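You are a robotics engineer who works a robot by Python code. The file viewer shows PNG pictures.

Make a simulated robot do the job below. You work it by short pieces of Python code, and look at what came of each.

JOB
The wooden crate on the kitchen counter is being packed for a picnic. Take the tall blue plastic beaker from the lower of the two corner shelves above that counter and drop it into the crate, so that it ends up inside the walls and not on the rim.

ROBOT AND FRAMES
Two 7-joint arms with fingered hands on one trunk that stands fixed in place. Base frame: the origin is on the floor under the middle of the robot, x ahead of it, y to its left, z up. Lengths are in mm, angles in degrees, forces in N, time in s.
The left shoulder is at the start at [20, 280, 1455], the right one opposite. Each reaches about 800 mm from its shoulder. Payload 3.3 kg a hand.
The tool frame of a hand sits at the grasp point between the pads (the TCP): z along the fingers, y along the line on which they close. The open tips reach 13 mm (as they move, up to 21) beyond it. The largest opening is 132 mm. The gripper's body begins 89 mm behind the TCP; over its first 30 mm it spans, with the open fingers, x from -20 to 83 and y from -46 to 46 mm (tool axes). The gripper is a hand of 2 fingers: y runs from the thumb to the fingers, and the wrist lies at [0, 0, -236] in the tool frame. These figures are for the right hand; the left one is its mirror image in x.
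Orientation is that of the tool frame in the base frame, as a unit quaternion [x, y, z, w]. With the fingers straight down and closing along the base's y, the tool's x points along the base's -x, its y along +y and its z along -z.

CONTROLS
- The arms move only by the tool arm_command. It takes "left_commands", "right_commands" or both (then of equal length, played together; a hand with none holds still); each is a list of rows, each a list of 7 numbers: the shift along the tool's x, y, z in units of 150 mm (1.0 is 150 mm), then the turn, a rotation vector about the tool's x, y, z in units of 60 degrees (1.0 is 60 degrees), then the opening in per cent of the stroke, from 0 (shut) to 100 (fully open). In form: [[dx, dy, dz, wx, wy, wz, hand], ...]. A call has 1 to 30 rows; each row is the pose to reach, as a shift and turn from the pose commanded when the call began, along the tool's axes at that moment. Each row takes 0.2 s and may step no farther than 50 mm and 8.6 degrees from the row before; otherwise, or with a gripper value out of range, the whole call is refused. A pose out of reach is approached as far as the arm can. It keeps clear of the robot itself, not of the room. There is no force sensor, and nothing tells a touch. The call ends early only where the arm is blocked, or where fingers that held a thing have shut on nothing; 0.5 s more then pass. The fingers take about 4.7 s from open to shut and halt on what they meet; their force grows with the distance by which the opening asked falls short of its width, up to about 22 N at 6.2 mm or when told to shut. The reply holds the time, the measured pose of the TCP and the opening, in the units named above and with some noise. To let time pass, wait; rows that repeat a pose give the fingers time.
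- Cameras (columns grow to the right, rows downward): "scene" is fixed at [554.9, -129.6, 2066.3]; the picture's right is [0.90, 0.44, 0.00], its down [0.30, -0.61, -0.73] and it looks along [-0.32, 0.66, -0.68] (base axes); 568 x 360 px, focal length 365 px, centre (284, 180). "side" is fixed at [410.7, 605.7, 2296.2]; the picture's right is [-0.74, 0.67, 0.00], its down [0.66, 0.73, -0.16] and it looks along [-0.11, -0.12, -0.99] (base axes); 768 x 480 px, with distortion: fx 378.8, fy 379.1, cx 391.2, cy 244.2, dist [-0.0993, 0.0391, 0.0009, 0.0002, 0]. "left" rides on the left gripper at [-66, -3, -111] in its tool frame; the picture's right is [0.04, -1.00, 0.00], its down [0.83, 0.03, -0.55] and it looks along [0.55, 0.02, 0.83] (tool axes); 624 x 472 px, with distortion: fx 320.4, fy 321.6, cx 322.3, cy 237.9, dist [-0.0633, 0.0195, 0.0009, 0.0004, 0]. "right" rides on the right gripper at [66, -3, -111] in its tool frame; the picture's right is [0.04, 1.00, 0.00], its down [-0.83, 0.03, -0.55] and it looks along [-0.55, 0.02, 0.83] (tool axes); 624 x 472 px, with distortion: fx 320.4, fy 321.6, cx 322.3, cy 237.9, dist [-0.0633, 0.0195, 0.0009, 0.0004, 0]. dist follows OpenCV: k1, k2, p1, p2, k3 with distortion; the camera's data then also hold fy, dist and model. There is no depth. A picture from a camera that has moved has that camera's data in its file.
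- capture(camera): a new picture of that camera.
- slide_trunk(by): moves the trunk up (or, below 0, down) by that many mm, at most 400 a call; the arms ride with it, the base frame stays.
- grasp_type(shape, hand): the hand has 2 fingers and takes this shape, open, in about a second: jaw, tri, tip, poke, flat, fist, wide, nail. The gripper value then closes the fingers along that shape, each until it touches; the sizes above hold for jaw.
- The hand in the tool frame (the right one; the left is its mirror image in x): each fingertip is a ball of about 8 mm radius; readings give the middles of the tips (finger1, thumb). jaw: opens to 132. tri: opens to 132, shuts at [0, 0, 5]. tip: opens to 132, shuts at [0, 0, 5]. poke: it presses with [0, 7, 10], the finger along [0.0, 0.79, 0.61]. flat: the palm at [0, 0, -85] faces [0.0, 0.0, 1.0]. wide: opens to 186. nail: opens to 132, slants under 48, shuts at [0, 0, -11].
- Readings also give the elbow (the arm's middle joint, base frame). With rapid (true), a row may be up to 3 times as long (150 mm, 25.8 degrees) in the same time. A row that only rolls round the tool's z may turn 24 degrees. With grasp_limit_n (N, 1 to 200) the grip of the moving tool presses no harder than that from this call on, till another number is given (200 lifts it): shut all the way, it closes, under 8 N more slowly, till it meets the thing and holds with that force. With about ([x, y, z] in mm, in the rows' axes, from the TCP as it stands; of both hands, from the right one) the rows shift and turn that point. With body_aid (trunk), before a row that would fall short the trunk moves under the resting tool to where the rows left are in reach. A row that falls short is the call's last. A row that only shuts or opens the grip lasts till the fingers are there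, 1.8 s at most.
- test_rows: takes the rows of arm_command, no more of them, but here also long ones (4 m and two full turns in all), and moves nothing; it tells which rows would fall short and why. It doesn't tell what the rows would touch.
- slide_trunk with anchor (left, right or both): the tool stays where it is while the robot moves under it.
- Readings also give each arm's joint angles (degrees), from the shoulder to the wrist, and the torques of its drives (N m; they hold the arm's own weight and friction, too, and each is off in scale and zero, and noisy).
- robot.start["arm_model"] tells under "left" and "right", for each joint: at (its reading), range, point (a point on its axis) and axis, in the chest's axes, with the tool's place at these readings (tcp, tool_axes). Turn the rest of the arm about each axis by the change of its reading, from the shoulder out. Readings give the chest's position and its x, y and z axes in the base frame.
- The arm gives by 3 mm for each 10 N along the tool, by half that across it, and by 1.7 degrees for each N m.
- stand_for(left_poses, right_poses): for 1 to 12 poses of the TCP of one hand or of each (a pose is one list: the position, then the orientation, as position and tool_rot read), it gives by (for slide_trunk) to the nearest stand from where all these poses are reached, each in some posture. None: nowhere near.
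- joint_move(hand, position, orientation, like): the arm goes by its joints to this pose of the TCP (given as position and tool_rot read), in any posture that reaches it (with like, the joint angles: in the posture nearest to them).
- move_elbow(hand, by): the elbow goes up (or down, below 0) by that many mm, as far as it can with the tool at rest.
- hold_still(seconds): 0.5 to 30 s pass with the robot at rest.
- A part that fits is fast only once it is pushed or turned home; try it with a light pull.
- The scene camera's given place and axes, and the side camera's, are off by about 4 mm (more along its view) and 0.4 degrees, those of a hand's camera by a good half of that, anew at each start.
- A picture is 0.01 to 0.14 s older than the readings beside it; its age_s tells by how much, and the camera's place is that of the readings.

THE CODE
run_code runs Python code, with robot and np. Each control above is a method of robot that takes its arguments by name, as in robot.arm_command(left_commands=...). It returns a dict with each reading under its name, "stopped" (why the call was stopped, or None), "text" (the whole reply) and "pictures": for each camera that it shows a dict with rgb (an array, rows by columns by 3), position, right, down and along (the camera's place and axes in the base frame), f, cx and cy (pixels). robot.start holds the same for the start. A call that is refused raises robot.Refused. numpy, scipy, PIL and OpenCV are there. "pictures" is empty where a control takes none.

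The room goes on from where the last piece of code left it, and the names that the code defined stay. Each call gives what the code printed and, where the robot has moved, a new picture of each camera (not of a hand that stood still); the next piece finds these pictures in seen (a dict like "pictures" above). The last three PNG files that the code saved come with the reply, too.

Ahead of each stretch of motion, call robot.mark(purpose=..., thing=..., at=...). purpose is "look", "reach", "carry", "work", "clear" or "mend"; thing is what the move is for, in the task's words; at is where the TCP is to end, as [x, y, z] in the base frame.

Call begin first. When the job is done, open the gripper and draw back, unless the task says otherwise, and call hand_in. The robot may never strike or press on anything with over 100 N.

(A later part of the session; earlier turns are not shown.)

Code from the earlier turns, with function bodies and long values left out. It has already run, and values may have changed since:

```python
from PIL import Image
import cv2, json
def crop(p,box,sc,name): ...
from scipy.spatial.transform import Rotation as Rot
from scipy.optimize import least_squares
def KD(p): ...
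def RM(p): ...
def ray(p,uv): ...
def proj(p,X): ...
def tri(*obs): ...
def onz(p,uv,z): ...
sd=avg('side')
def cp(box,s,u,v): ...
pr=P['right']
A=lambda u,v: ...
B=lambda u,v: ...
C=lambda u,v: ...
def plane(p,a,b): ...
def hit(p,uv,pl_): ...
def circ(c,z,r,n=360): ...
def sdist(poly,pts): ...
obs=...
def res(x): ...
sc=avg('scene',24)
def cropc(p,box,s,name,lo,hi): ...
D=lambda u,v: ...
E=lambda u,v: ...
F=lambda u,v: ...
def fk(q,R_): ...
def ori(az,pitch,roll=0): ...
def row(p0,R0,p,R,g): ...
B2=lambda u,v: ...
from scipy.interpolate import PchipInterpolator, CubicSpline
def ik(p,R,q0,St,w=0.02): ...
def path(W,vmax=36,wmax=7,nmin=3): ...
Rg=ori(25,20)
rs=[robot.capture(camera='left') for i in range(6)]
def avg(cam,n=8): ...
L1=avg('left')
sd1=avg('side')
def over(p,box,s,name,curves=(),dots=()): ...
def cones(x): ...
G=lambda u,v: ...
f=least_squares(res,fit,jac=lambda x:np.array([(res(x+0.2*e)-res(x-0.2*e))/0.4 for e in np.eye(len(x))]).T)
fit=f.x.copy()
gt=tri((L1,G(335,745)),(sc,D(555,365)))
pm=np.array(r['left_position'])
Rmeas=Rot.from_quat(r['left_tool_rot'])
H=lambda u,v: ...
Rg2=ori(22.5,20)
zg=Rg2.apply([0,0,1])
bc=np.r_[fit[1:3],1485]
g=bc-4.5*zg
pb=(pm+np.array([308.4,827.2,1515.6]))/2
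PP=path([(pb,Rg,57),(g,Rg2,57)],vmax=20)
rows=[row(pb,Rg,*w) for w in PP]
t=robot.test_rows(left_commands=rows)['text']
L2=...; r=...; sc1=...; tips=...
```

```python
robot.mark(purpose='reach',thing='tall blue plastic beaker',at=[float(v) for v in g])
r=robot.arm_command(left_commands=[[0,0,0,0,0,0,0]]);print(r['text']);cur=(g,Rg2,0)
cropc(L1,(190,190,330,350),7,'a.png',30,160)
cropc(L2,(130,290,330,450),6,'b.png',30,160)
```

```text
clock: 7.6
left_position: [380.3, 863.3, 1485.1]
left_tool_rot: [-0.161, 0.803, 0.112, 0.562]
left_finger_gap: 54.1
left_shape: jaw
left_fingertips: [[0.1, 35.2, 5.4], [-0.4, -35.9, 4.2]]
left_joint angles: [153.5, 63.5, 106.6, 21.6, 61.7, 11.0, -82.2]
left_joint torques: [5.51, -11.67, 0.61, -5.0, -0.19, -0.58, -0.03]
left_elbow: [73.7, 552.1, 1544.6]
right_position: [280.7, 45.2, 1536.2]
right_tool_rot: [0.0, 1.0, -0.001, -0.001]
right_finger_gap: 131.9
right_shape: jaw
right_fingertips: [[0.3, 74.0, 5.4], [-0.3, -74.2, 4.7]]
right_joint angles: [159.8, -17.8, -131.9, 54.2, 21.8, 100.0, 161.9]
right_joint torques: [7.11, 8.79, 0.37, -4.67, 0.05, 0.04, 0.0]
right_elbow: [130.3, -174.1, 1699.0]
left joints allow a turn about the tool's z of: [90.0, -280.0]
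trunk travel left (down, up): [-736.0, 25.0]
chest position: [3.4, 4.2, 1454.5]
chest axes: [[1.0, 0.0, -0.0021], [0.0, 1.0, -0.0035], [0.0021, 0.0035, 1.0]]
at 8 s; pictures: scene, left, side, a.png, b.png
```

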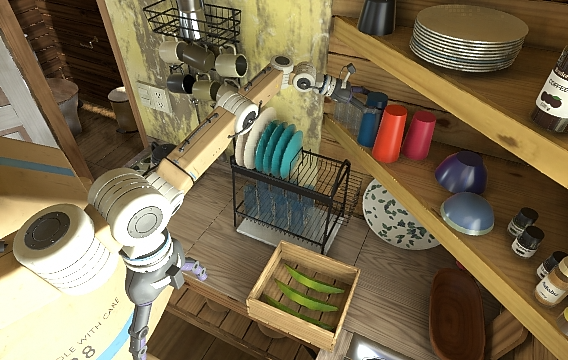

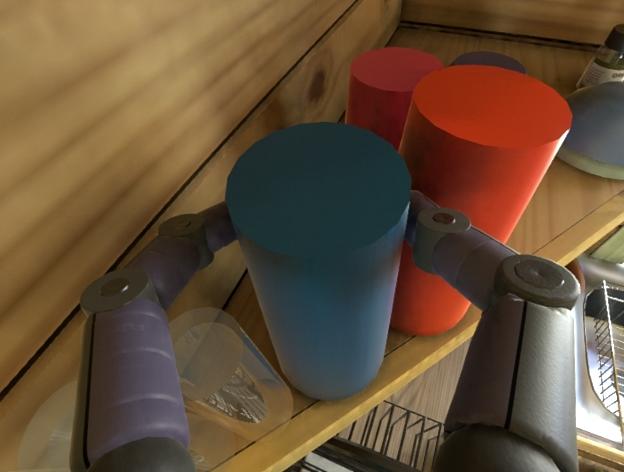

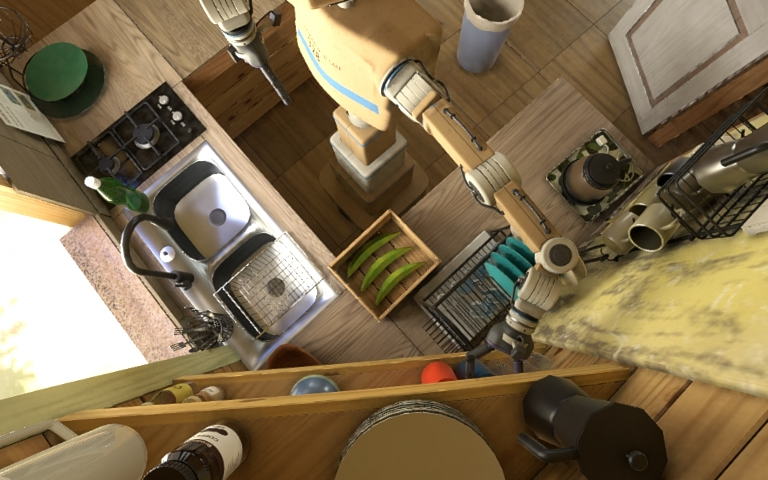

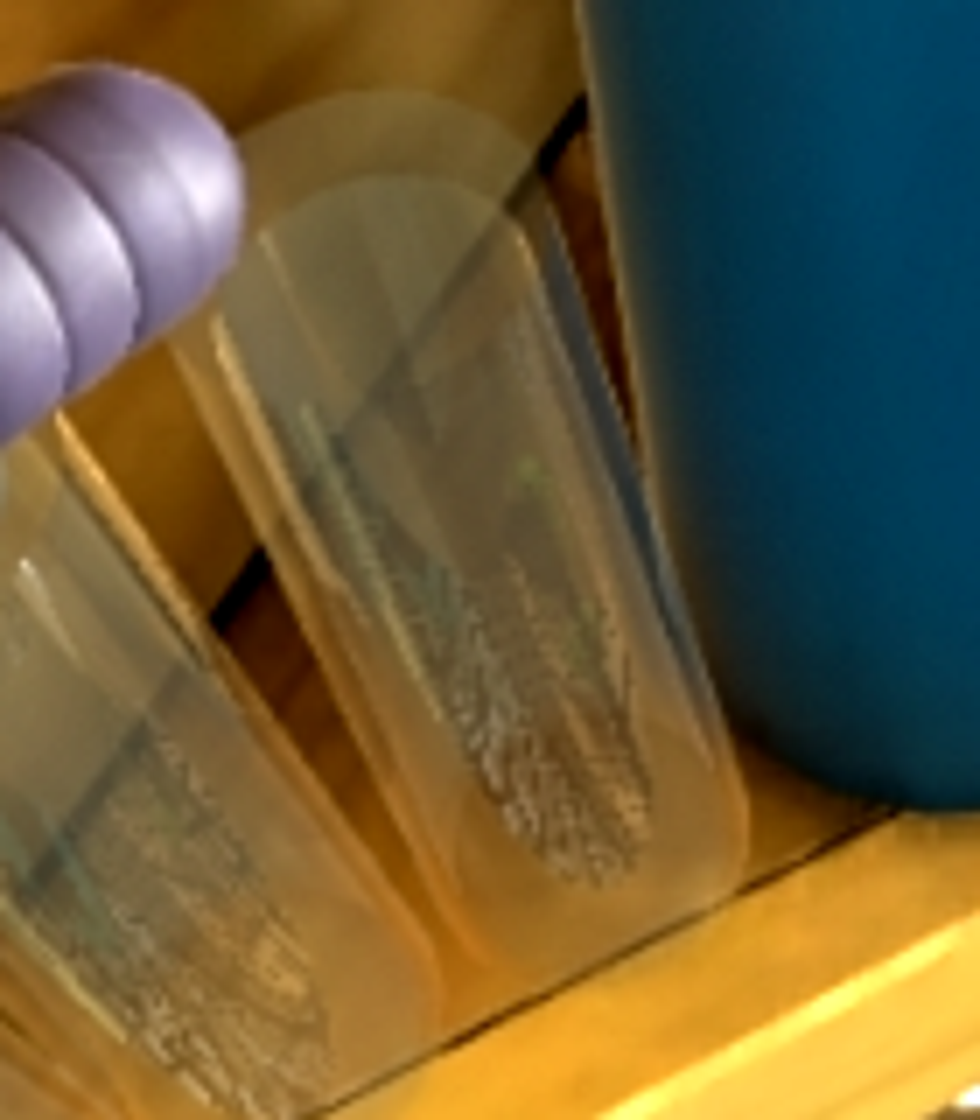

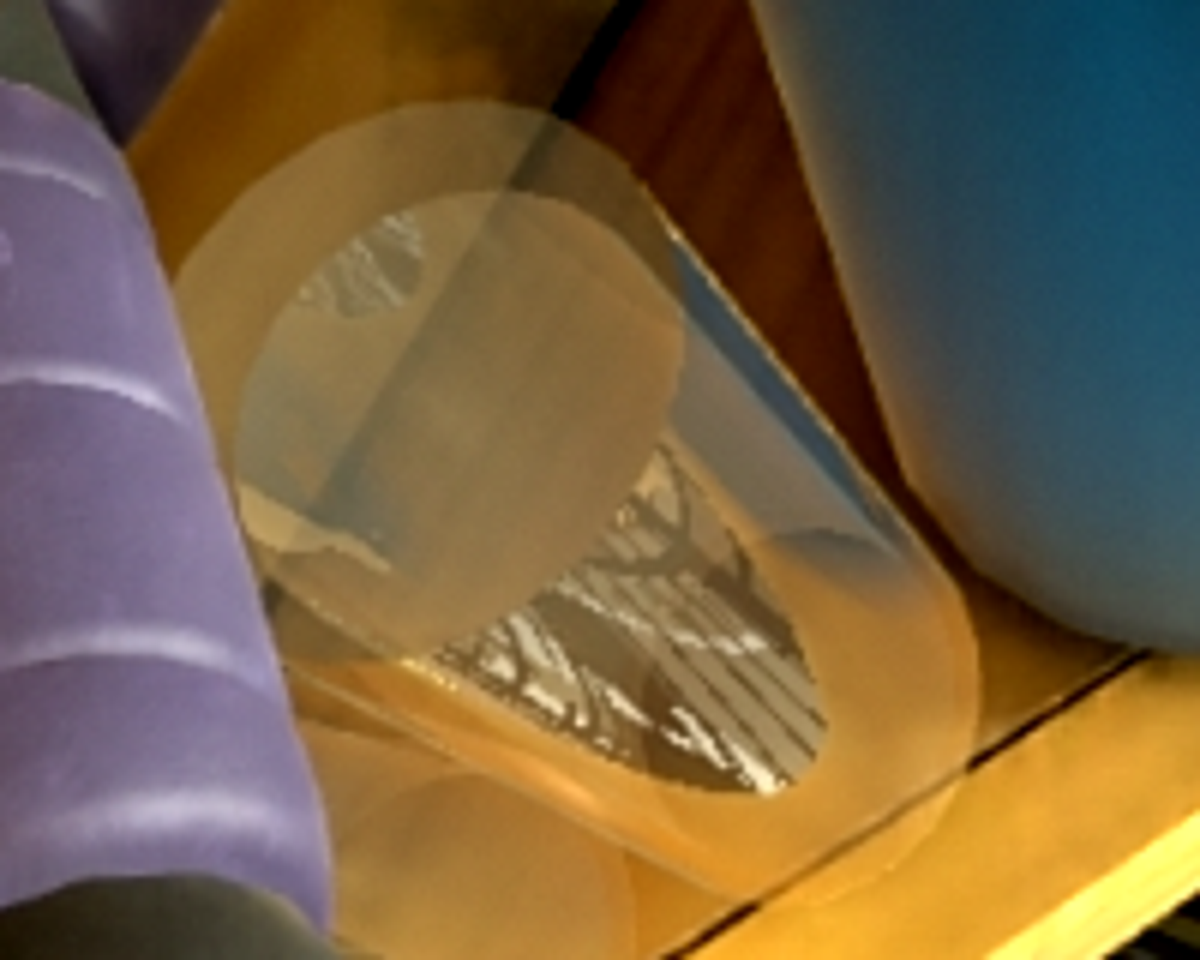

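```python
I=lambda u,v:cp((190,190),7,u,v);J=lambda u,v:cp((130,290),6,u,v);K_=lambda u,v:cp((130,60),3,u,v)
def fitcone(ob,x0,z0=1347.6):
    def rr(x):
        o=[]
        for p,k,pts in ob:
            top=proj(p,circ(x[:2],z0+x[2],x[4]));bot=proj(p,circ(x[:2],z0,x[3]))
            o+=sdist(top if k=='top' else np.vstack([top,bot]),pts)
        return np.array(o)
    s=least_squares(rr,x0,jac=lambda x:np.array([(rr(x+0.1*e)-rr(x-0.1*e))/0.2 for e in np.eye(len(x))]).T);return s.x,np.std(s.fun)
gl=fitcone([(L2,'top',[J(*q) for q in [(180,275),(300,150),(460,100),(600,140),(685,320),(640,480),(520,605),(370,660)]]),
 (L2,'sil',[J(*q) for q in [(760,330),(900,510),(975,640),(965,770),(890,870),(720,895),(520,790),(330,695)]])],[325,887,120,24,24]);print('glass',gl)
bl=fitcone([(L2,'top',[K_(*q) for q in [(287,390),(330,285),(450,205),(600,180),(720,205),(815,280),(852,360),(815,470),(680,558),(560,574),(420,550),(330,490)]]),
 (L2,'sil',[K_(*q) for q in [(360,625),(420,830),(500,985),(610,1015),(710,980),(765,890),(800,700)]]+[J(905,480),J(1000,590),J(1100,640)])],fit[1:6]);print('blue',bl)
rd=fitcone([(L2,'top',[K_(*q) for q in [(850,100),(900,40),(1020,16),(1180,38),(1280,100),(1270,247),(1150,265),(1000,235),(890,170)]]),
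 (L2,'sil',[K_(*q) for q in [(820,215),(1250,325),(1160,490),(1030,715),(980,795),(890,828),(800,808)]])],fit[6:11]);print('red',rd)
for az in range(-135,-105,4):
    d=np.array([np.cos(np.radians(az)),np.sin(np.radians(az))]);pts=bl[0][:2]+np.arange(0,100)[:,None]*d
    print(az,round(np.linalg.norm(pts-gl[0][:2],axis=1).min()-gl[0][3]-bl[0][3],1),round(np.linalg.norm(pts-rd[0][:2],axis=1).min()-rd[0][3]-bl[0][3],1))
L3=avg('left',4);sc1=avg('scene',6)
cropc(L3,(130,100,520,410),3,'a.png',0,170);crop(sc1,(330,70,430,165),10,'b.png')
```

```text
glass (array([321.1, 889.7, 122.9,  21. ,  17. ]), np.float64(0.363458160324867))
blue (array([381.2, 864.1, 163.3,  42.1,  31.6]), np.float64(0.6336174287543686))
red (array([448.3, 813.5, 163.3,  42.9,  31.8]), np.float64(0.5971428794166347))
-135 -2.6 -1.0
-131 -1.0 -1.0
-127 0.2 -1.0
-123 1.2 -1.2
-119 1.8 -1.8
-115 2.1 -2.8
-111 2.1 -4.2
-107 2.1 -6.1
at 8 s; pictures: a.png, b.png
```

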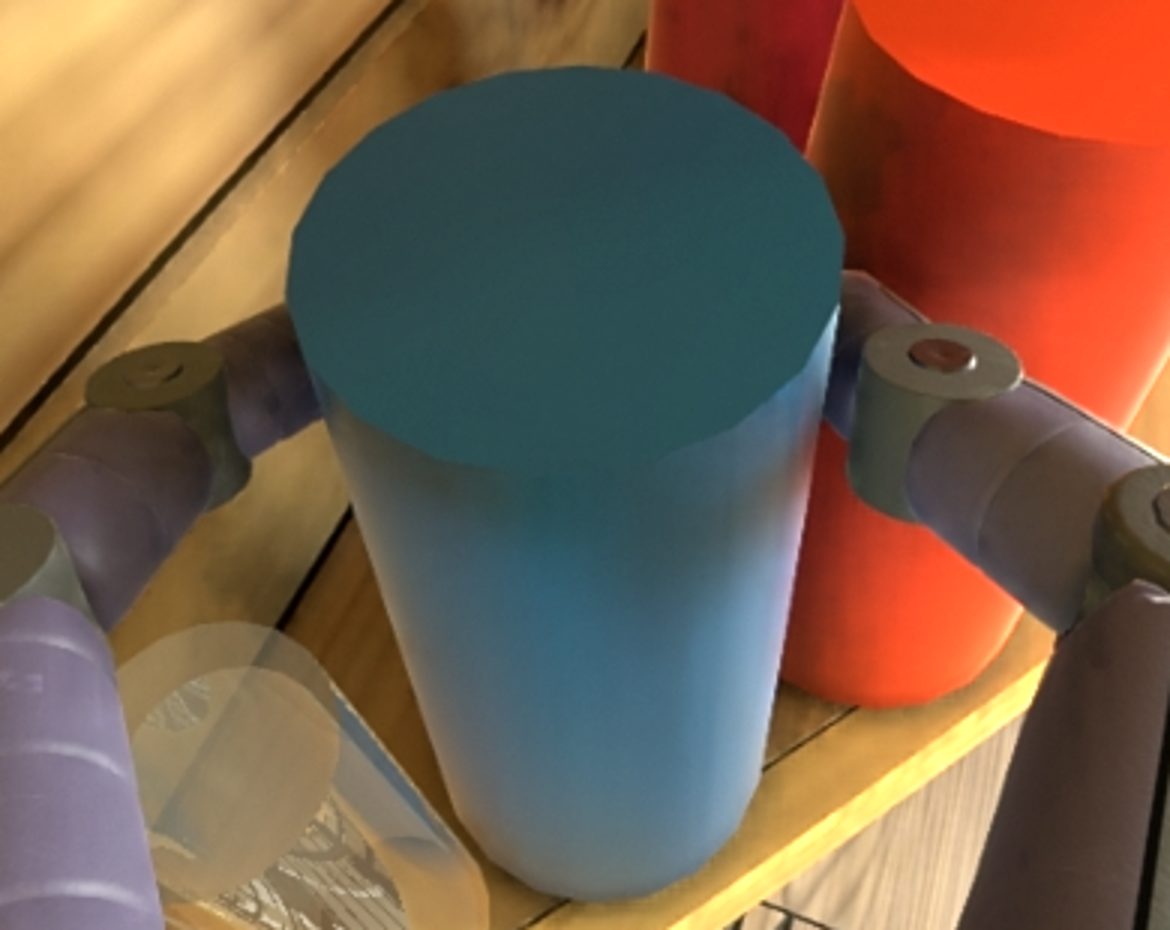

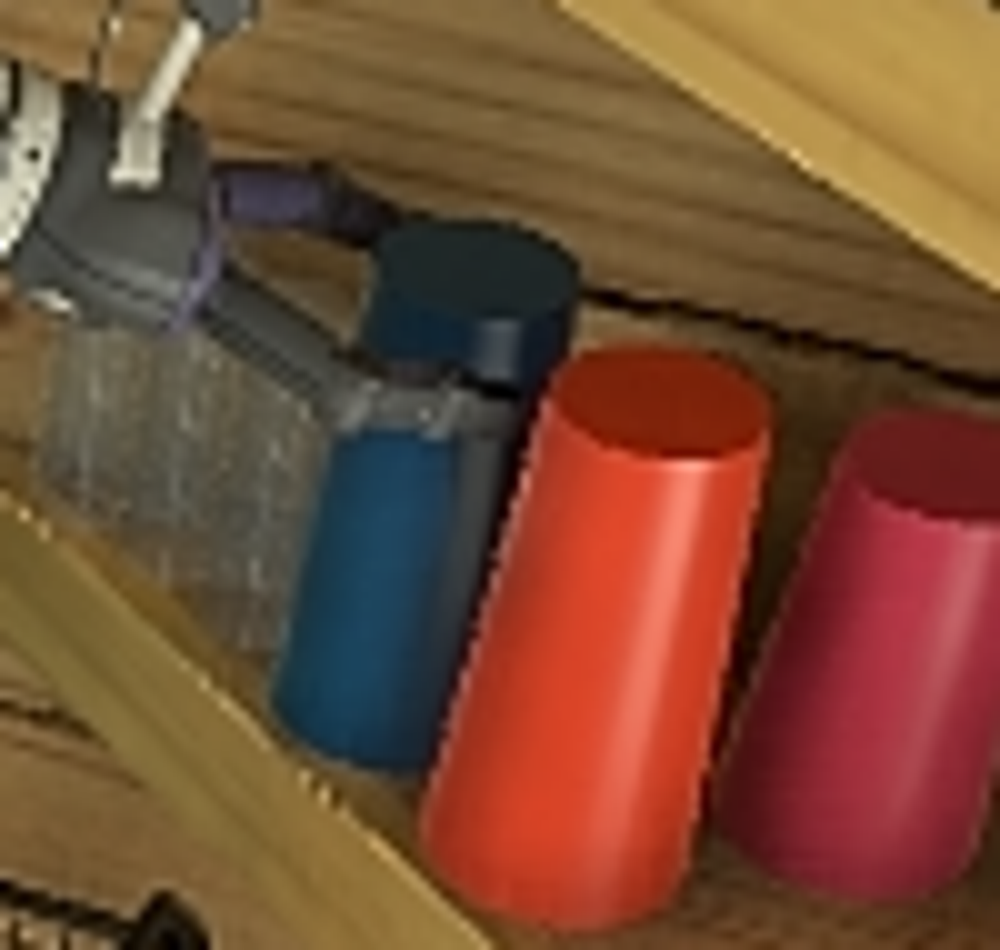

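```python
nout=np.array([-.602,-.798,0]);tred=np.array([.798,-.602,0]);up=np.array([0,0,1.])
def go(W,purpose,thing='tall blue plastic beaker',dry=False,kw={},**k):
    global cur,r
    PP=path([cur]+[(np.array(p,float),R,gr) for p,R,gr in W],**k)
    rows=[row(cur[0],cur[1],*w) for w in PP]
    t=robot.test_rows(left_commands=rows)['text'];print(len(rows),t)
    if dry or 'every row' not in t: return PP
    robot.mark(purpose=purpose,thing=thing,at=[float(v) for v in W[-1][0]])
    r=robot.arm_command(left_commands=rows,**kw);print(r['stopped'],'\n'.join(l for l in r['text'].split('\n') if not l.startswith('right')));cur=PP[-1]
    return PP
_=go([(g+25*up+3*nout+0.3*tred,Rg2,0)],'carry',vmax=14)
```

```text
4 every row is in reach
left fingertips at the last pose, as now bent (base frame): [[369.0, 894.0, 1510.0], [395.0, 828.0, 1510.0]]
None clock: 8.9
left_position: [379.5, 861.3, 1510.1]
left_tool_rot: [-0.161, 0.804, 0.112, 0.562]
left_finger_gap: 54.1
left_shape: jaw
left_fingertips: [[0.1, 35.2, 5.4], [-0.4, -35.9, 4.2]]
left_joint angles: [157.6, 64.6, 115.2, 17.8, 58.5, 23.3, -85.4]
left_joint torques: [5.05, -12.67, 0.85, -5.09, -0.04, -0.79, 0.04]
left_elbow: [67.7, 553.8, 1542.0]
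left joints allow a turn about the tool's z of: [80.0, -280.0]
trunk travel left (down, up): [-736.0, 25.0]
chest position: [3.0, 5.2, 1453.8]
chest axes: [[1.0, 0.0, -0.0021], [0.0, 1.0, -0.0036], [0.0021, 0.0036, 1.0]]
at 9 s; pictures: scene, left, side
```

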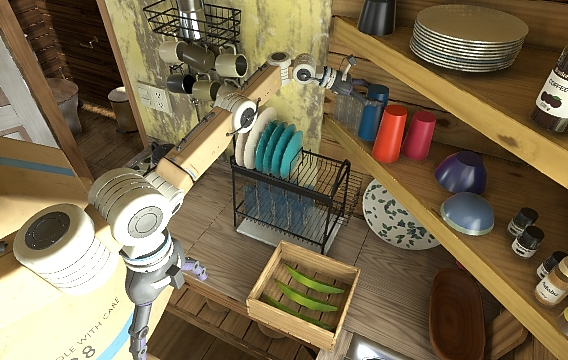

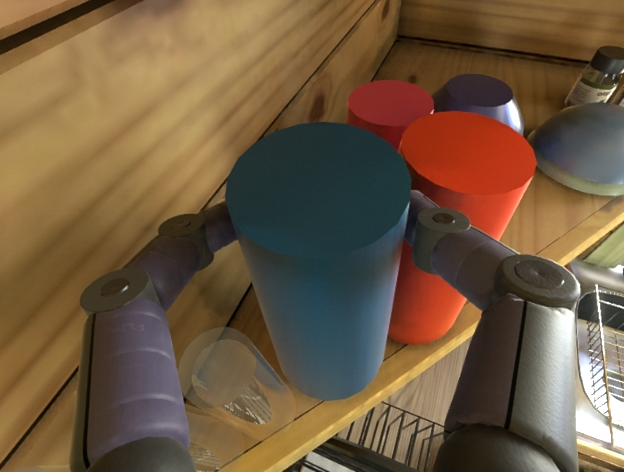

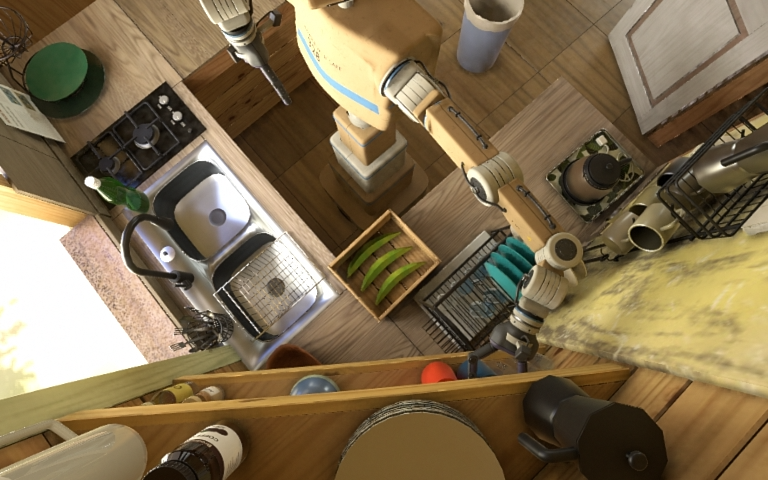

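```python
OUT=[(g+40*up+15*nout+1.5*tred,Rg2,0),(g+48*up+42*nout+5*tred,Rg2,0),(g+45*up+100*nout+28*tred,ori(23,22),0)]
for pe,xe in ((100,375),(104,370),(108,365)):
    W=OUT+[((345,640,1480),ori(18,45),0),((362,490,1290),ori(6,80),0),((xe,452,1090),ori(0,pe-4),0),((xe,452,970),ori(0,pe),0)]
    print(pe,robot.test_rows(left_commands=[row(cur[0],cur[1],*w) for w in W])['text'])
q=np.array(r['left_joint angles'])
for p,R,_ in path([cur]+[(np.array(p,float),R,gr) for p,R,gr in W]):
    q,e=ik(p,R,q,r);pts=fk(q,r)[2];print(p,q,round(e,1),pts[3],pts[4],pts[5])
```

```text
100 every row is in reach
left fingertips at the last pose, as now bent (base frame): [[376.0, 488.0, 964.0], [376.0, 417.0, 965.0]]
104 every row is in reach
left fingertips at the last pose, as now bent (base frame): [[371.0, 488.0, 965.0], [371.0, 417.0, 965.0]]
108 every row is in reach
left fingertips at the last pose, as now bent (base frame): [[366.0, 488.0, 965.0], [366.0, 417.0, 965.0]]
[ 373.3  853.5 1521.6] [158.1  64.  111.6  16.4  61.   21.8 -81.8] 0.0 [  68.2  555.2 1546.5] [ 101.4  745.  1600.4] [ 168.2  768.6 1602.4]
[ 362.5  835.9 1532.7] [161.5  51.7  96.3  37.7  64.9   7.6 -84.5] 0.0 [  73.1  528.  1603.2] [  93.1  725.4 1628.8] [ 157.3  751.  1613.5]
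[ 348.6  803.3 1534. ] [160.1  40.6  88.6  58.4  70.   -2.1 -90.6] 0.0 [  88.3  492.8 1645.1] [  83.7  692.9 1643.3] [ 144.1  718.  1616.2]
[ 340.5  768.7 1531.9] [158.8  32.2  85.8  73.5  72.8  -4.7 -96.1] 0.0 [ 101.5  460.9 1670.8] [  79.9  658.9 1651.2] [ 138.5  683.  1619.6]
[ 340.8  733.6 1525.6] [157.9  25.3  85.7  83.3  73.5  -2.4 -99. ] 0.0 [ 112.5  432.  1687.8] [  85.4  628.2 1659.6] [ 143.5  651.8 1626.7]
[ 341.9  700.1 1513.3] [157.   19.8  86.5  88.7  73.1   3.6 -99.5] 0.0 [ 121.3  407.3 1698.4] [  96.1  603.8 1669.9] [ 154.1  627.1 1636.7]
[ 343.3  669.9 1498.2] [156.1  15.5  88.   91.7  72.2  10.2 -98.8] 0.0 [ 129.6  387.2 1704.3] [ 110.5  584.7 1677.9] [ 168.6  607.5 1644.5]
[ 345.   640.3 1480.2] [154.7  11.7  90.1  94.4  71.2  16.  -98.2] 0.0 [ 139.4  368.8 1706.9] [ 127.9  566.9 1681.5] [ 185.9  588.7 1647.1]
[ 347.1  611.7 1459. ] [152.5   8.2  92.2  97.6  70.4  19.7 -98.2] 0.0 [ 152.2  351.4 1705.9] [ 146.6  549.6 1678.6] [ 203.7  569.8 1642. ]
[ 349.8  585.4 1435. ] [149.6   5.2  94.3 100.5  69.8  22.1 -98.5] 0.0 [ 167.   336.3 1701.4] [ 166.5  534.1 1670.9] [ 222.2  552.5 1631.1]
[ 352.8  561.1 1409. ] [146.3   2.5  96.5 103.   69.4  23.4 -98.8] 0.0 [ 183.3  323.  1693.5] [ 187.7  520.1 1659.2] [ 241.2  536.4 1615.9]
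[ 355.7  538.9 1381.2] [142.4   0.2  98.8 104.9  69.   24.1 -98.7] 0.0 [ 200.8  311.2 1682.4] [ 210.1  507.4 1644.3] [ 260.9  521.3 1596.9]
[ 358.4  519.1 1351.6] [138.3  -1.7 101.5 105.9  68.4  24.3 -98.2] 0.0 [ 218.3  301.  1668.5] [ 233.7  495.9 1626. ] [ 281.1  507.4 1574.6]
[ 360.7  502.1 1320.3] [133.8  -3.2 104.5 105.9  67.5  24.3 -97.2] 0.0 [ 235.7  293.  1651.6] [ 258.4  486.  1604.3] [ 301.8  495.1 1549.1]
[ 362.1  489.1 1287.1] [129.   -4.1 107.8 104.5  66.4  24.4 -95.4] 0.0 [ 252.5  287.9 1631.7] [ 284.   478.3 1578.9] [ 323.   485.1 1520.2]
[ 362.9  478.7 1253. ] [123.9  -4.5 111.2 101.7  65.   25.  -92.8] 0.0 [ 268.1  285.5 1609.1] [ 310.1  472.  1550.2] [ 344.7  476.5 1488.6]
[ 363.7  469.6 1218.5] [118.8  -4.4 114.7  97.6  63.7  26.1 -89.8] 0.0 [ 281.8  285.4 1584.7] [ 335.7  466.4 1518.6] [ 366.1  468.4 1454.8]
[ 364.3  461.9 1183.6] [113.5  -3.6 118.3  92.4  62.2  27.7 -86.4] 0.0 [ 293.1  288.3 1558.8] [ 359.1  461.9 1484.4] [ 386.   461.2 1418.9]
[ 364.7  456.1 1148.4] [108.3  -2.2 121.9  86.3  60.7  29.5 -83. ] 0.0 [ 301.7  294.7 1531.7] [ 379.1  459.2 1448. ] [ 403.2  455.6 1381.5]
[ 364.9  452.7 1112.8] [103.   -0.1 125.6  79.6  59.   31.3 -79.8] 0.0 [ 307.3  304.5 1503.7] [ 394.3  458.7 1410.4] [ 416.5  452.4 1343.4]
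[ 365.   452.  1077.1] [ 97.7   2.6 129.1  72.6  57.1  32.7 -77.1] 0.0 [ 309.5  317.2 1475.3] [ 403.7  461.  1372.8] [ 424.7  452.3 1305.8]
[ 365.   452.  1041.4] [ 91.9   5.7 132.8  64.3  55.4  34.7 -74.1] 0.0 [ 308.   331.5 1444.7] [ 410.3  464.  1335. ] [ 431.1  452.7 1268.3]
[ 365.   452.  1005.7] [ 85.1   9.1 136.   53.7  55.   37.1 -69.7] 0.0 [ 301.4  347.4 1410. ] [ 414.7  467.6 1297. ] [ 435.9  452.6 1231.1]
[365.  452.  981.9] [ 79.8  11.9 138.2  44.7  55.6  39.1 -65.7] 0.0 [ 292.7  360.1 1383.9] [ 415.8  470.8 1271.5] [ 437.7  452.3 1206.7]
[365. 452. 970.] [ 76.5  13.6 139.2  38.5  56.8  40.4 -62.6] 0.0 [ 285.8  368.4 1368.6] [ 416.   473.2 1258.6] [ 438.1  452.1 1194.7]
at 9 s; pictures: scene, side
```

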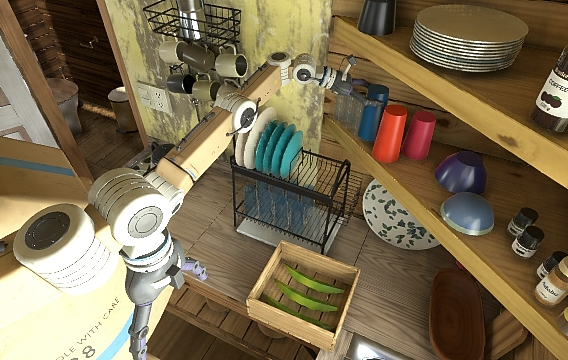

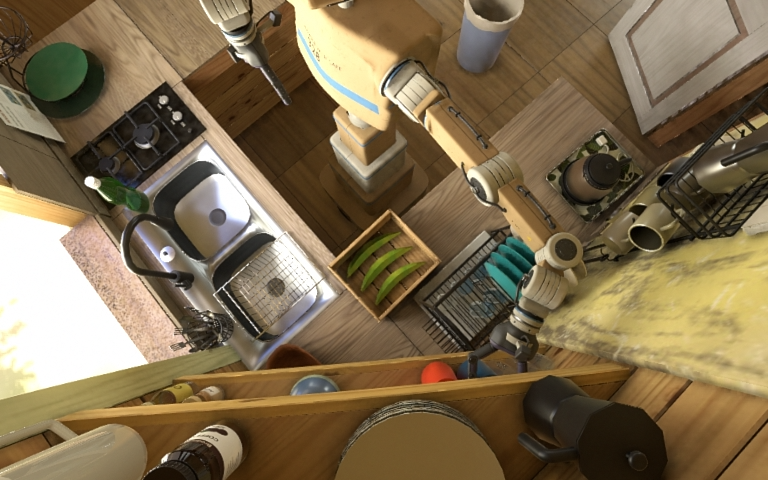

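```python
def path(W,vmax=36,wmax=7,nmin=3,rin=3,rout=3):
    Ra=W[0][1];X=np.array([np.r_[p,np.degrees((Ra.inv()*R).as_rotvec()),g] for p,R,g in W],float)
    cost=lambda X:np.maximum(np.linalg.norm(np.diff(X[:,:3],axis=0),axis=1)/vmax,np.linalg.norm(np.diff(X[:,3:6],axis=0),axis=1)/wmax)
    t=np.r_[0,np.cumsum(cost(X))];sp=PchipInterpolator(t,X)
    tt=np.linspace(0,t[-1],900);s=np.r_[0,np.cumsum(cost(sp(tt)))]
    n=nmin
    while True:
        v=np.minimum(1,np.minimum(np.arange(1,n+1)/rin,np.arange(n,0,-1)/rout))
        if v.sum()>=s[-1]:break
        n+=1
    Y=sp(np.interp(np.cumsum(v)/v.sum()*s[-1],s,tt))
    return [(y[:3],Ra*Rot.from_rotvec(np.radians(y[3:6])),float(np.clip(y[6],0,100))) for y in Y]
W=OUT+[((345,640,1480),ori(18,45),0),((365,495,1295),ori(7,80),0),((375,452,1110),ori(1,104),0)]
_=go(W,'carry',vmax=34,rin=8,rout=4)
```

```text
25 every row is in reach
left fingertips at the last pose, as now bent (base frame): [[375.0, 488.0, 1105.0], [377.0, 417.0, 1105.0]]
None clock: 15.0
left_position: [376.2, 451.7, 1109.4]
left_tool_rot: [-0.011, 0.993, 0.0, -0.12]
left_finger_gap: 54.0
left_shape: jaw
left_fingertips: [[0.1, 35.2, 5.4], [-0.4, -35.9, 4.2]]
left_joint angles: [100.0, 0.5, 122.5, 73.4, 65.0, 31.7, -72.8]
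left_joint torques: [18.13, -1.09, -3.43, -1.24, 0.15, 0.13, -0.04]
left_elbow: [310.2, 306.1, 1490.0]
left joints allow a turn about the tool's z of: [110.0, -260.0]
trunk travel left (down, up): [-736.0, 25.0]
chest position: [5.5, 2.4, 1454.2]
chest axes: [[1.0, 0.0, -0.0035], [0.0, 1.0, -0.0019], [0.0035, 0.0019, 1.0]]
at 15 s; pictures: scene, left, side
```

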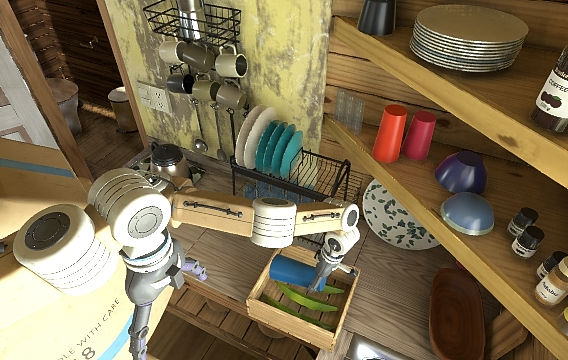

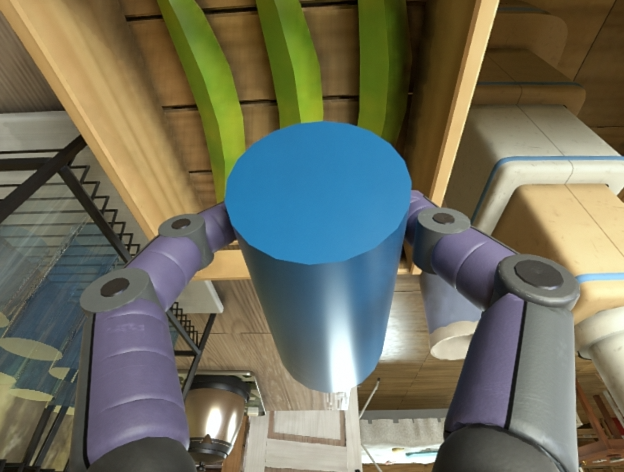

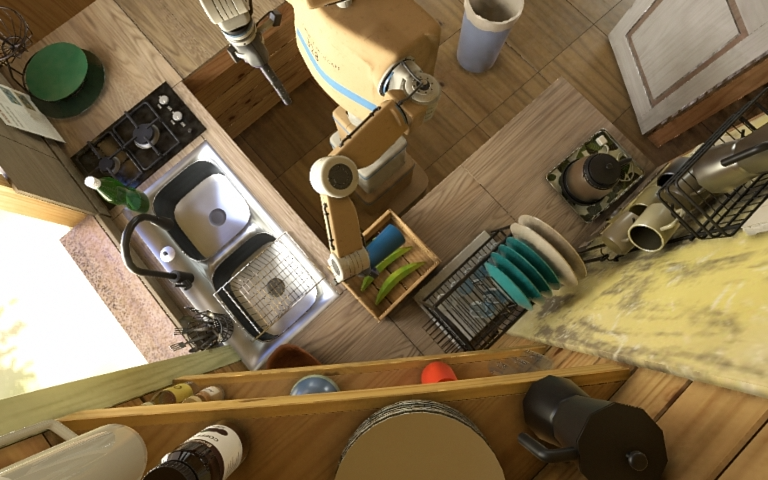

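```python
L4=avg('left',4);sc2=avg('scene',8);sd2=avg('side',4)
A2=lambda u,v:cp((235,230),7,u,v)
# ridge of the pods: polylines in scene and side
def curve3(p1,c1,p2,c2):
    c2=np.array(c2);c2=np.c_[np.interp(np.linspace(0,len(c2)-1,150),range(len(c2)),c2[:,0]),np.interp(np.linspace(0,len(c2)-1,150),range(len(c2)),c2[:,1])]
    out=[]
    for u in c1:
        zs=np.arange(880,1000,.5);o,d=ray(p1,u);X=o+np.outer((zs-o[2])/d[2],d)
        e=np.linalg.norm(proj(p2,X)[:,None]-c2[None],axis=2).min(1);out.append(X[e.argmin()])
    return np.array(out)
print(curve3(sc,[A2(*q) for q in [(450,455),(520,490),(600,520)]],L4,[(276,0),(288,45),(297,85),(302,120)]))
print(curve3(sc,[A2(*q) for q in [(440,300),(520,350),(600,382),(680,408)]],L4,[(170,0),(192,55),(211,100),(221,140),(226,185)]))
crop(L4,(100,0,520,300),3,'a.png');crop(pr,(440,10,624,195),6,'b.png')
Image.fromarray(np.hstack([sc['rgb'][75:175,320:445],sc2['rgb'][75:175,320:445]])).resize((1500,600),Image.BICUBIC).save('c.png')
print('floor slot',hit(L4,(340,97),plane(sc,A2(515,405),A2(445,580))), tri((L4,(161,107)),(sc,A2(573,295)),(sd,B2(612,630))))
print('rim',[onz(L4,q,998) for q in [(190,282),(420,275),(498,0),(482,0),(405,262),(20,0),(0,10),(230,267)]])
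```

```text
[[316.  476.9 927.5]
 [355.5 470.9 935. ]
 [394.7 477.6 927. ]]
[[276.1 552.4 931. ]
 [321.6 552.  917. ]
 [363.5 559.1 906.5]
 [404.3 568.5 897.5]]
floor slot [335.1 434.  899.8] (array([330.7, 606.1, 900.4]), [2.2, 1.4, 0.8])
rim [array([176.9, 601.7, 998. ]), array([183.3, 348.4, 998. ]), array([429.9, 356. , 998. ]), array([429.9, 364.6, 998. ]), array([206.5, 368.8, 998. ]), array([436.2, 610.7, 998. ]), array([432.2, 624.7, 998. ]), array([203. , 550.3, 998. ])]
at 15 s; pictures: a.png, b.png, c.png
```

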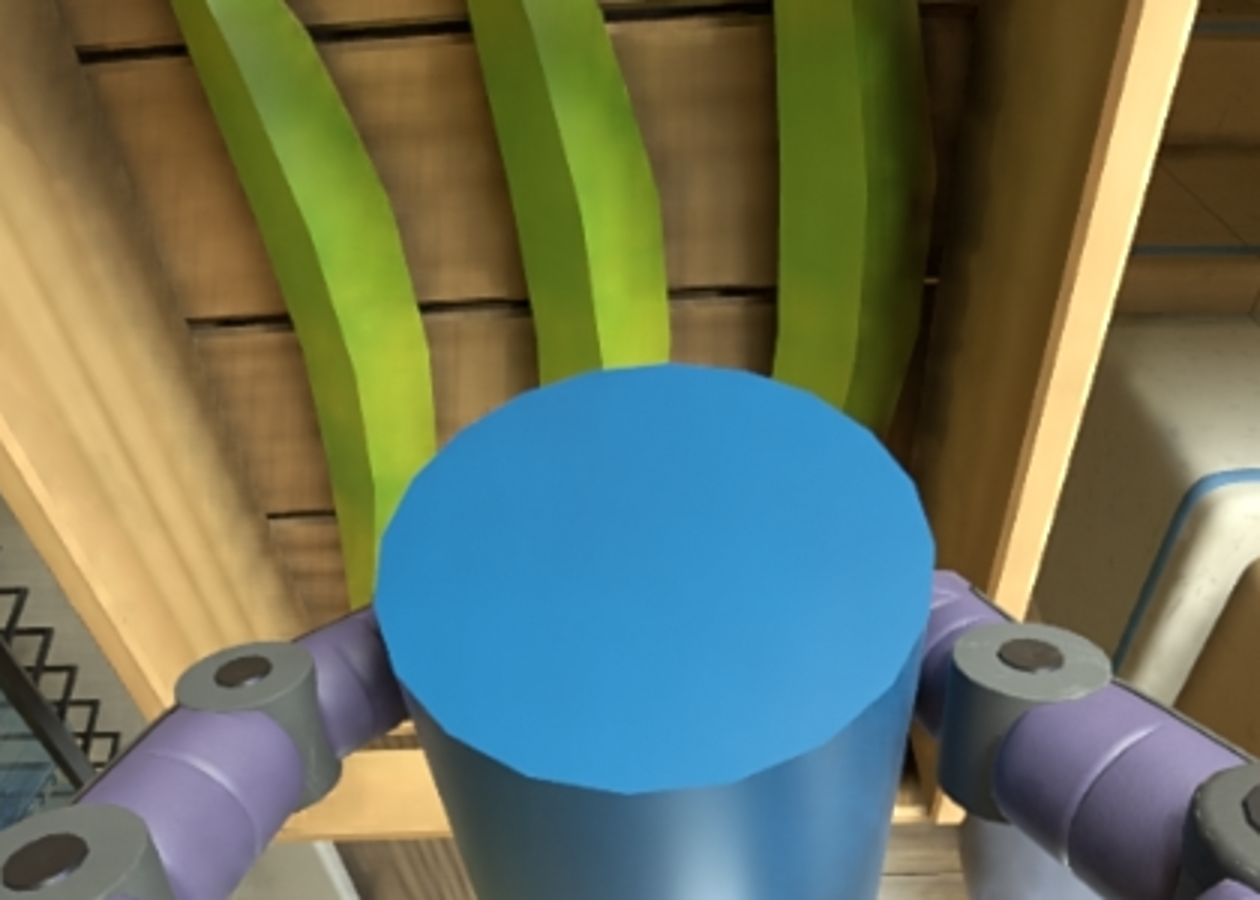

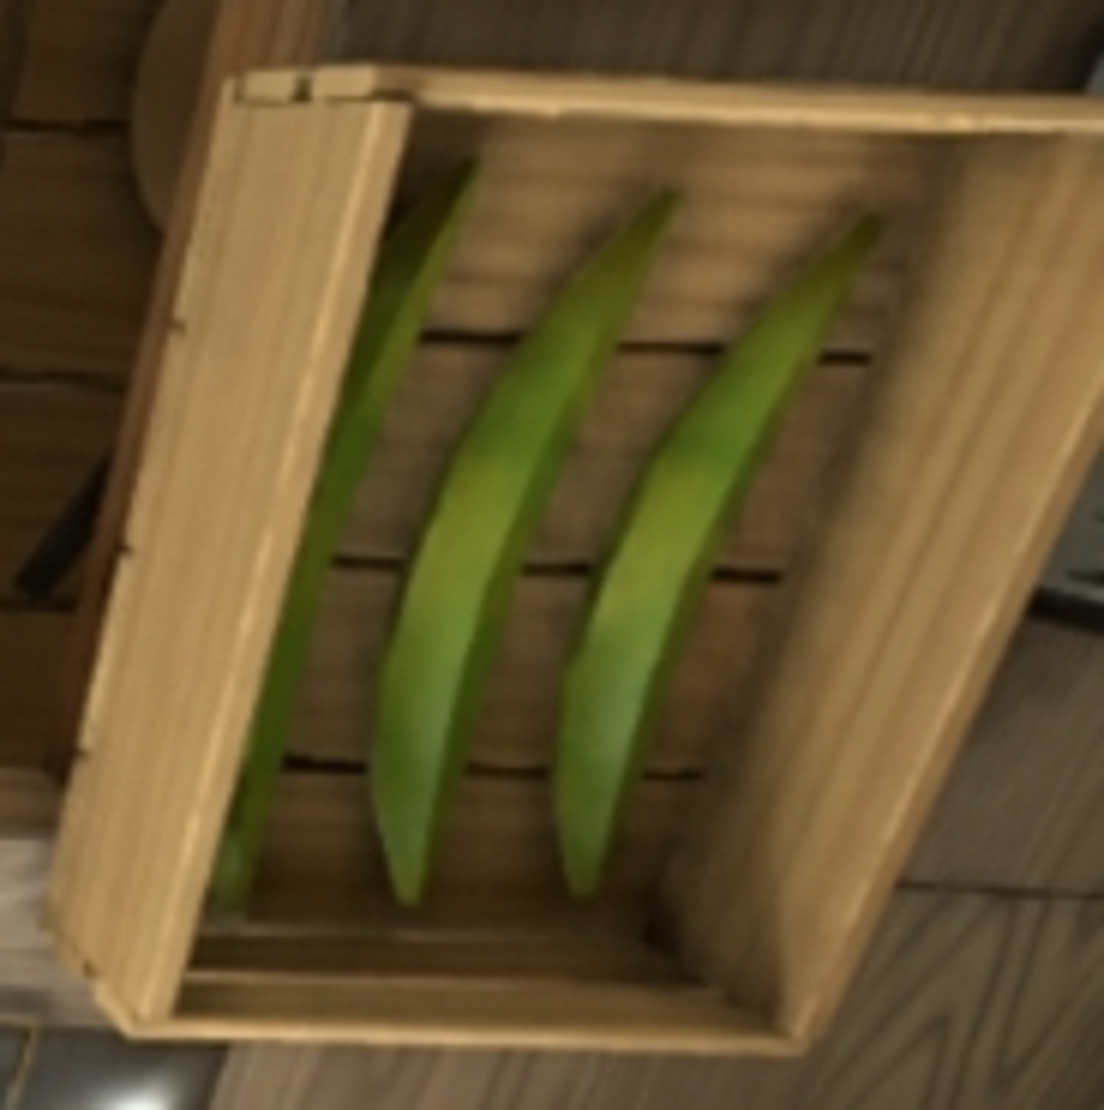

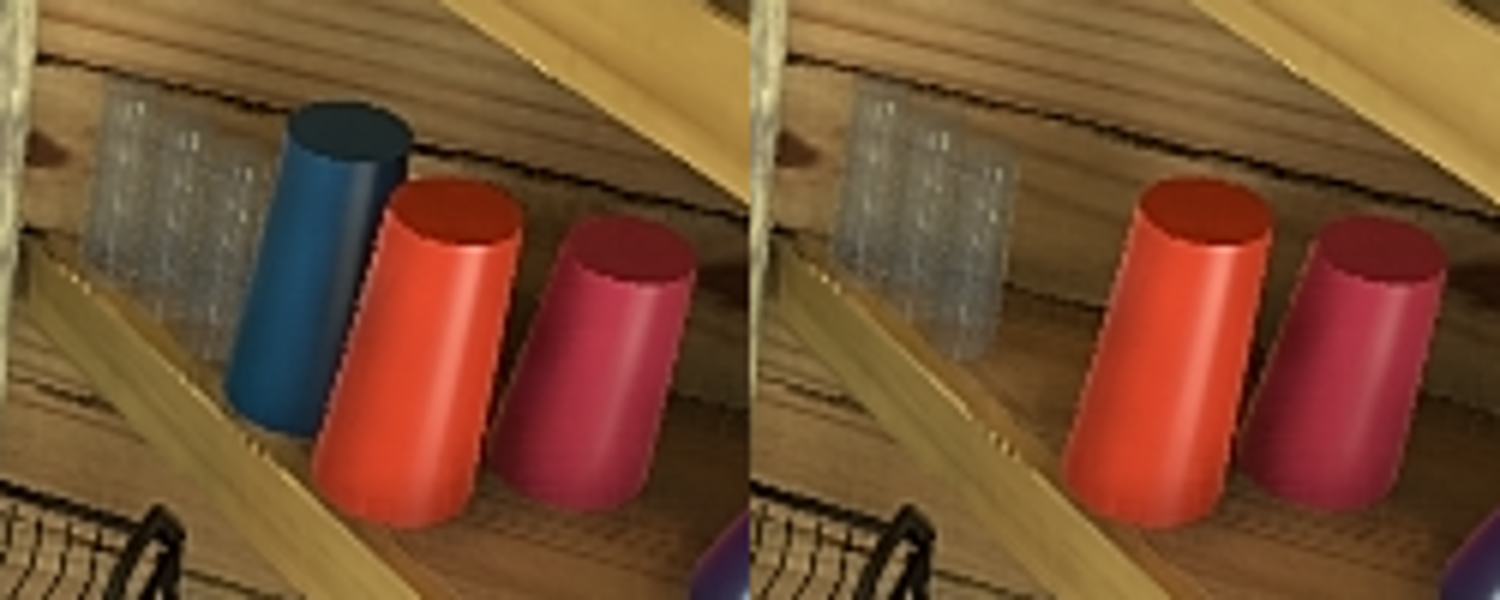

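```python
M=lambda u,v:cp((100,0),3,u,v);N=lambda u,v:cp((440,10),6,u,v)
print('ridge2',curve3(L4,[M(*q) for q in [(520,0),(550,140),(580,250),(602,365)]],pr,[N(*q) for q in [(672,195),(610,315),(545,440),(495,560),(462,680),(440,790),(420,900)]]))
print('ridge3',curve3(L4,[M(*q) for q in [(205,0),(260,120),(315,245),(357,390),(375,500)]],pr,[N(*q) for q in [(878,215),(810,325),(745,445),(692,560),(655,670),(625,780),(598,890)]]))
print('ridge1',np.array([onz(L4,M(*q),928) for q in [(852,0),(866,180),(857,350)]]))
print('in1',np.array([onz(L4,M(*q),913) for q in [(775,0),(778,180),(775,370)]]))
print('out2',np.array([onz(L4,M(*q),913) for q in [(598,0),(658,190),(670,360)]]))
# beaker in the tool frame
pg=np.array([380.2,863.3,1485.2]);ax_t=Rg2.inv().apply([[380.6,863.8,1347.6]-pg,[380.6,863.8,1510.8]-pg])
for pe in (108,111):
    R=ori(-2,pe);T=np.array([388,446,962.]);print(pe,R.apply(ax_t)+T)
    _=go([((386,447,1040),ori(-1.5,pe-1),0),(T,R,0)],'carry',dry=True,vmax=28,rout=4)
```

```text
ridge2 [[421.6 482.5 942.5]
 [391.3 479.1 938.5]
 [365.  473.6 941. ]
 [333.9 469.7 944.5]]
ridge3 [[424.2 553.5 942.5]
 [400.7 546.7 947.5]
 [372.3 540.4 950.5]
 [327.3 542.4 942.5]
 [285.3 548.  937.5]]
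ridge1 [[417.5 405.6 928. ]
 [376.9 397.2 928. ]
 [328.7 393.9 928. ]]
in1 [[415.1 422.4 913. ]
 [372.3 419.1 913. ]
 [314.7 416.5 913. ]]
out2 [[415.9 466.7 913. ]
 [370.3 452.8 913. ]
 [318.8 450.2 913. ]]
108 [[250.6 451.1 956.6]
 [413.6 445.4 962.3]]
8 left hand would fall short: row 7, 8 (row 7: joint 3 at its end (1 is at the shoulder); short by 8.0 mm and 0.0 degrees; another posture of the arm reaches the last pose; with body_aid the robot looks for a place from which the rows are in reach)
left fingertips at the last pose, as now bent (base frame): [[390.0, 482.0, 957.0], [388.0, 411.0, 957.0]]
111 [[250.5 451.1 963.8]
 [413.6 445.4 961. ]]
8 left hand would fall short: row 5, 6, 7, 8 (row 5: joint 3 at its end (1 is at the shoulder); short by 7.0 mm and 0.0 degrees; another posture of the arm reaches the last pose; with body_aid the robot looks for a place from which the rows are in reach)
left fingertips at the last pose, as now bent (base frame): [[390.0, 482.0, 957.0], [387.0, 411.0, 958.0]]
at 15 s; pictures: scene, side
```

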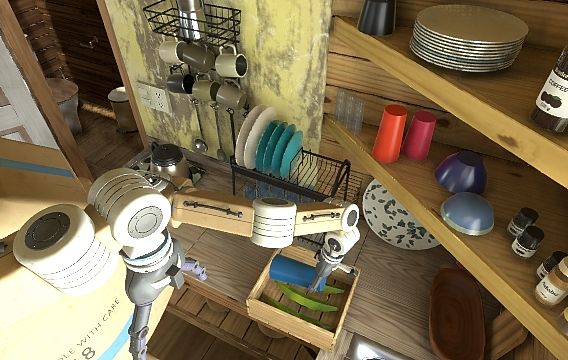

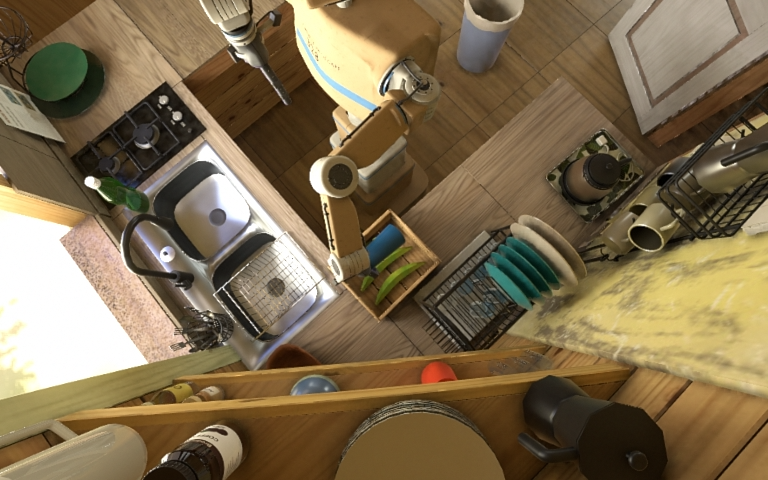

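```python
R=ori(-1,107.5);T=np.array([370,441,973.]);print(R.apply(ax_t)+T)
_=go([((372,443,1040),ori(0,106.5),0),(T,R,0)],'carry',vmax=28,rout=4)
```

```text
[[232.6 443.7 966.4]
 [395.6 440.9 973.6]]
8 every row is in reach
left fingertips at the last pose, as now bent (base frame): [[371.0, 477.0, 968.0], [370.0, 406.0, 968.0]]
None clock: 17.5
left_position: [373.6, 443.4, 972.7]
left_tool_rot: [0.007, 0.989, 0.001, -0.15]
left_finger_gap: 54.0
left_shape: jaw
left_fingertips: [[0.1, 35.2, 5.4], [-0.4, -35.9, 4.2]]
left_joint angles: [77.6, 10.2, 134.0, 41.6, 59.8, 35.6, -60.6]
left_joint torques: [18.52, 0.63, -2.34, -1.24, 0.32, 0.15, -0.06]
left_elbow: [293.7, 351.7, 1374.8]
left joints allow a turn about the tool's z of: [130.0, -240.0]
trunk travel left (down, up): [-736.0, 25.0]
chest position: [6.0, 3.4, 1453.1]
chest axes: [[1.0, 0.0, -0.0035], [0.0, 1.0, -0.002], [0.0035, 0.002, 1.0]]
at 18 s; pictures: scene, left, side
```

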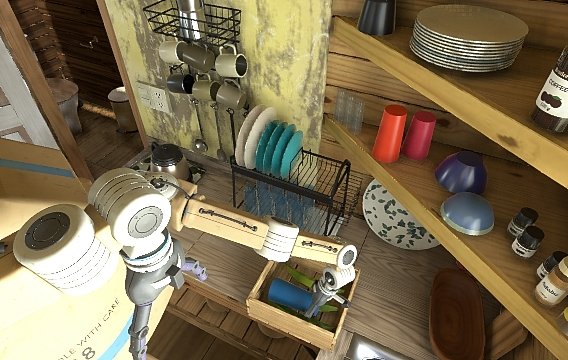

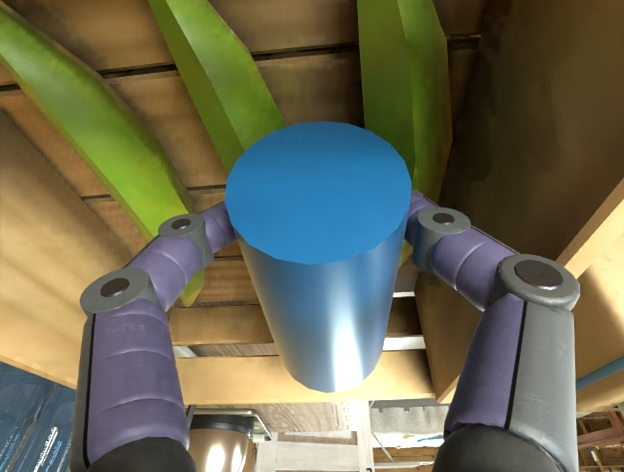

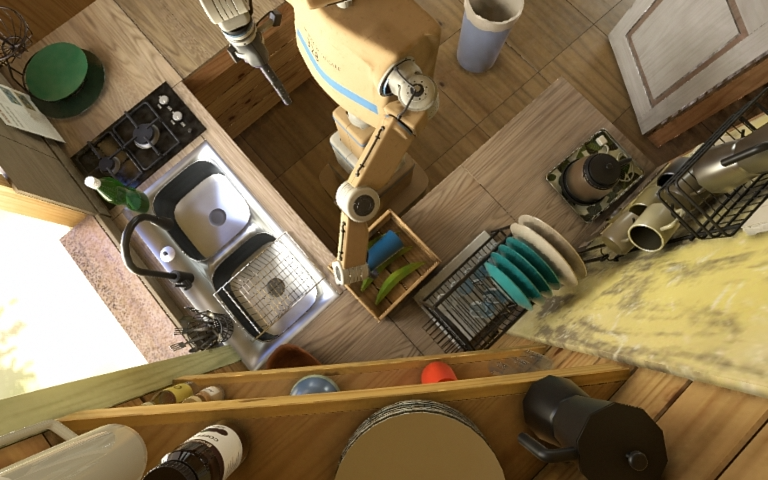

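```python
robot.mark(purpose='clear',thing='tall blue plastic beaker',at=[float(v) for v in T])
r=robot.arm_command(left_commands=[[0,0,0,0,0,0,59]]);print(r['stopped'],r['left_position'],r['left_finger_gap']);cur=(cur[0],cur[1],59)
```

```text
None [373.3, 443.4, 972.8] 77.9
at 19 s; pictures: scene, left, side
```

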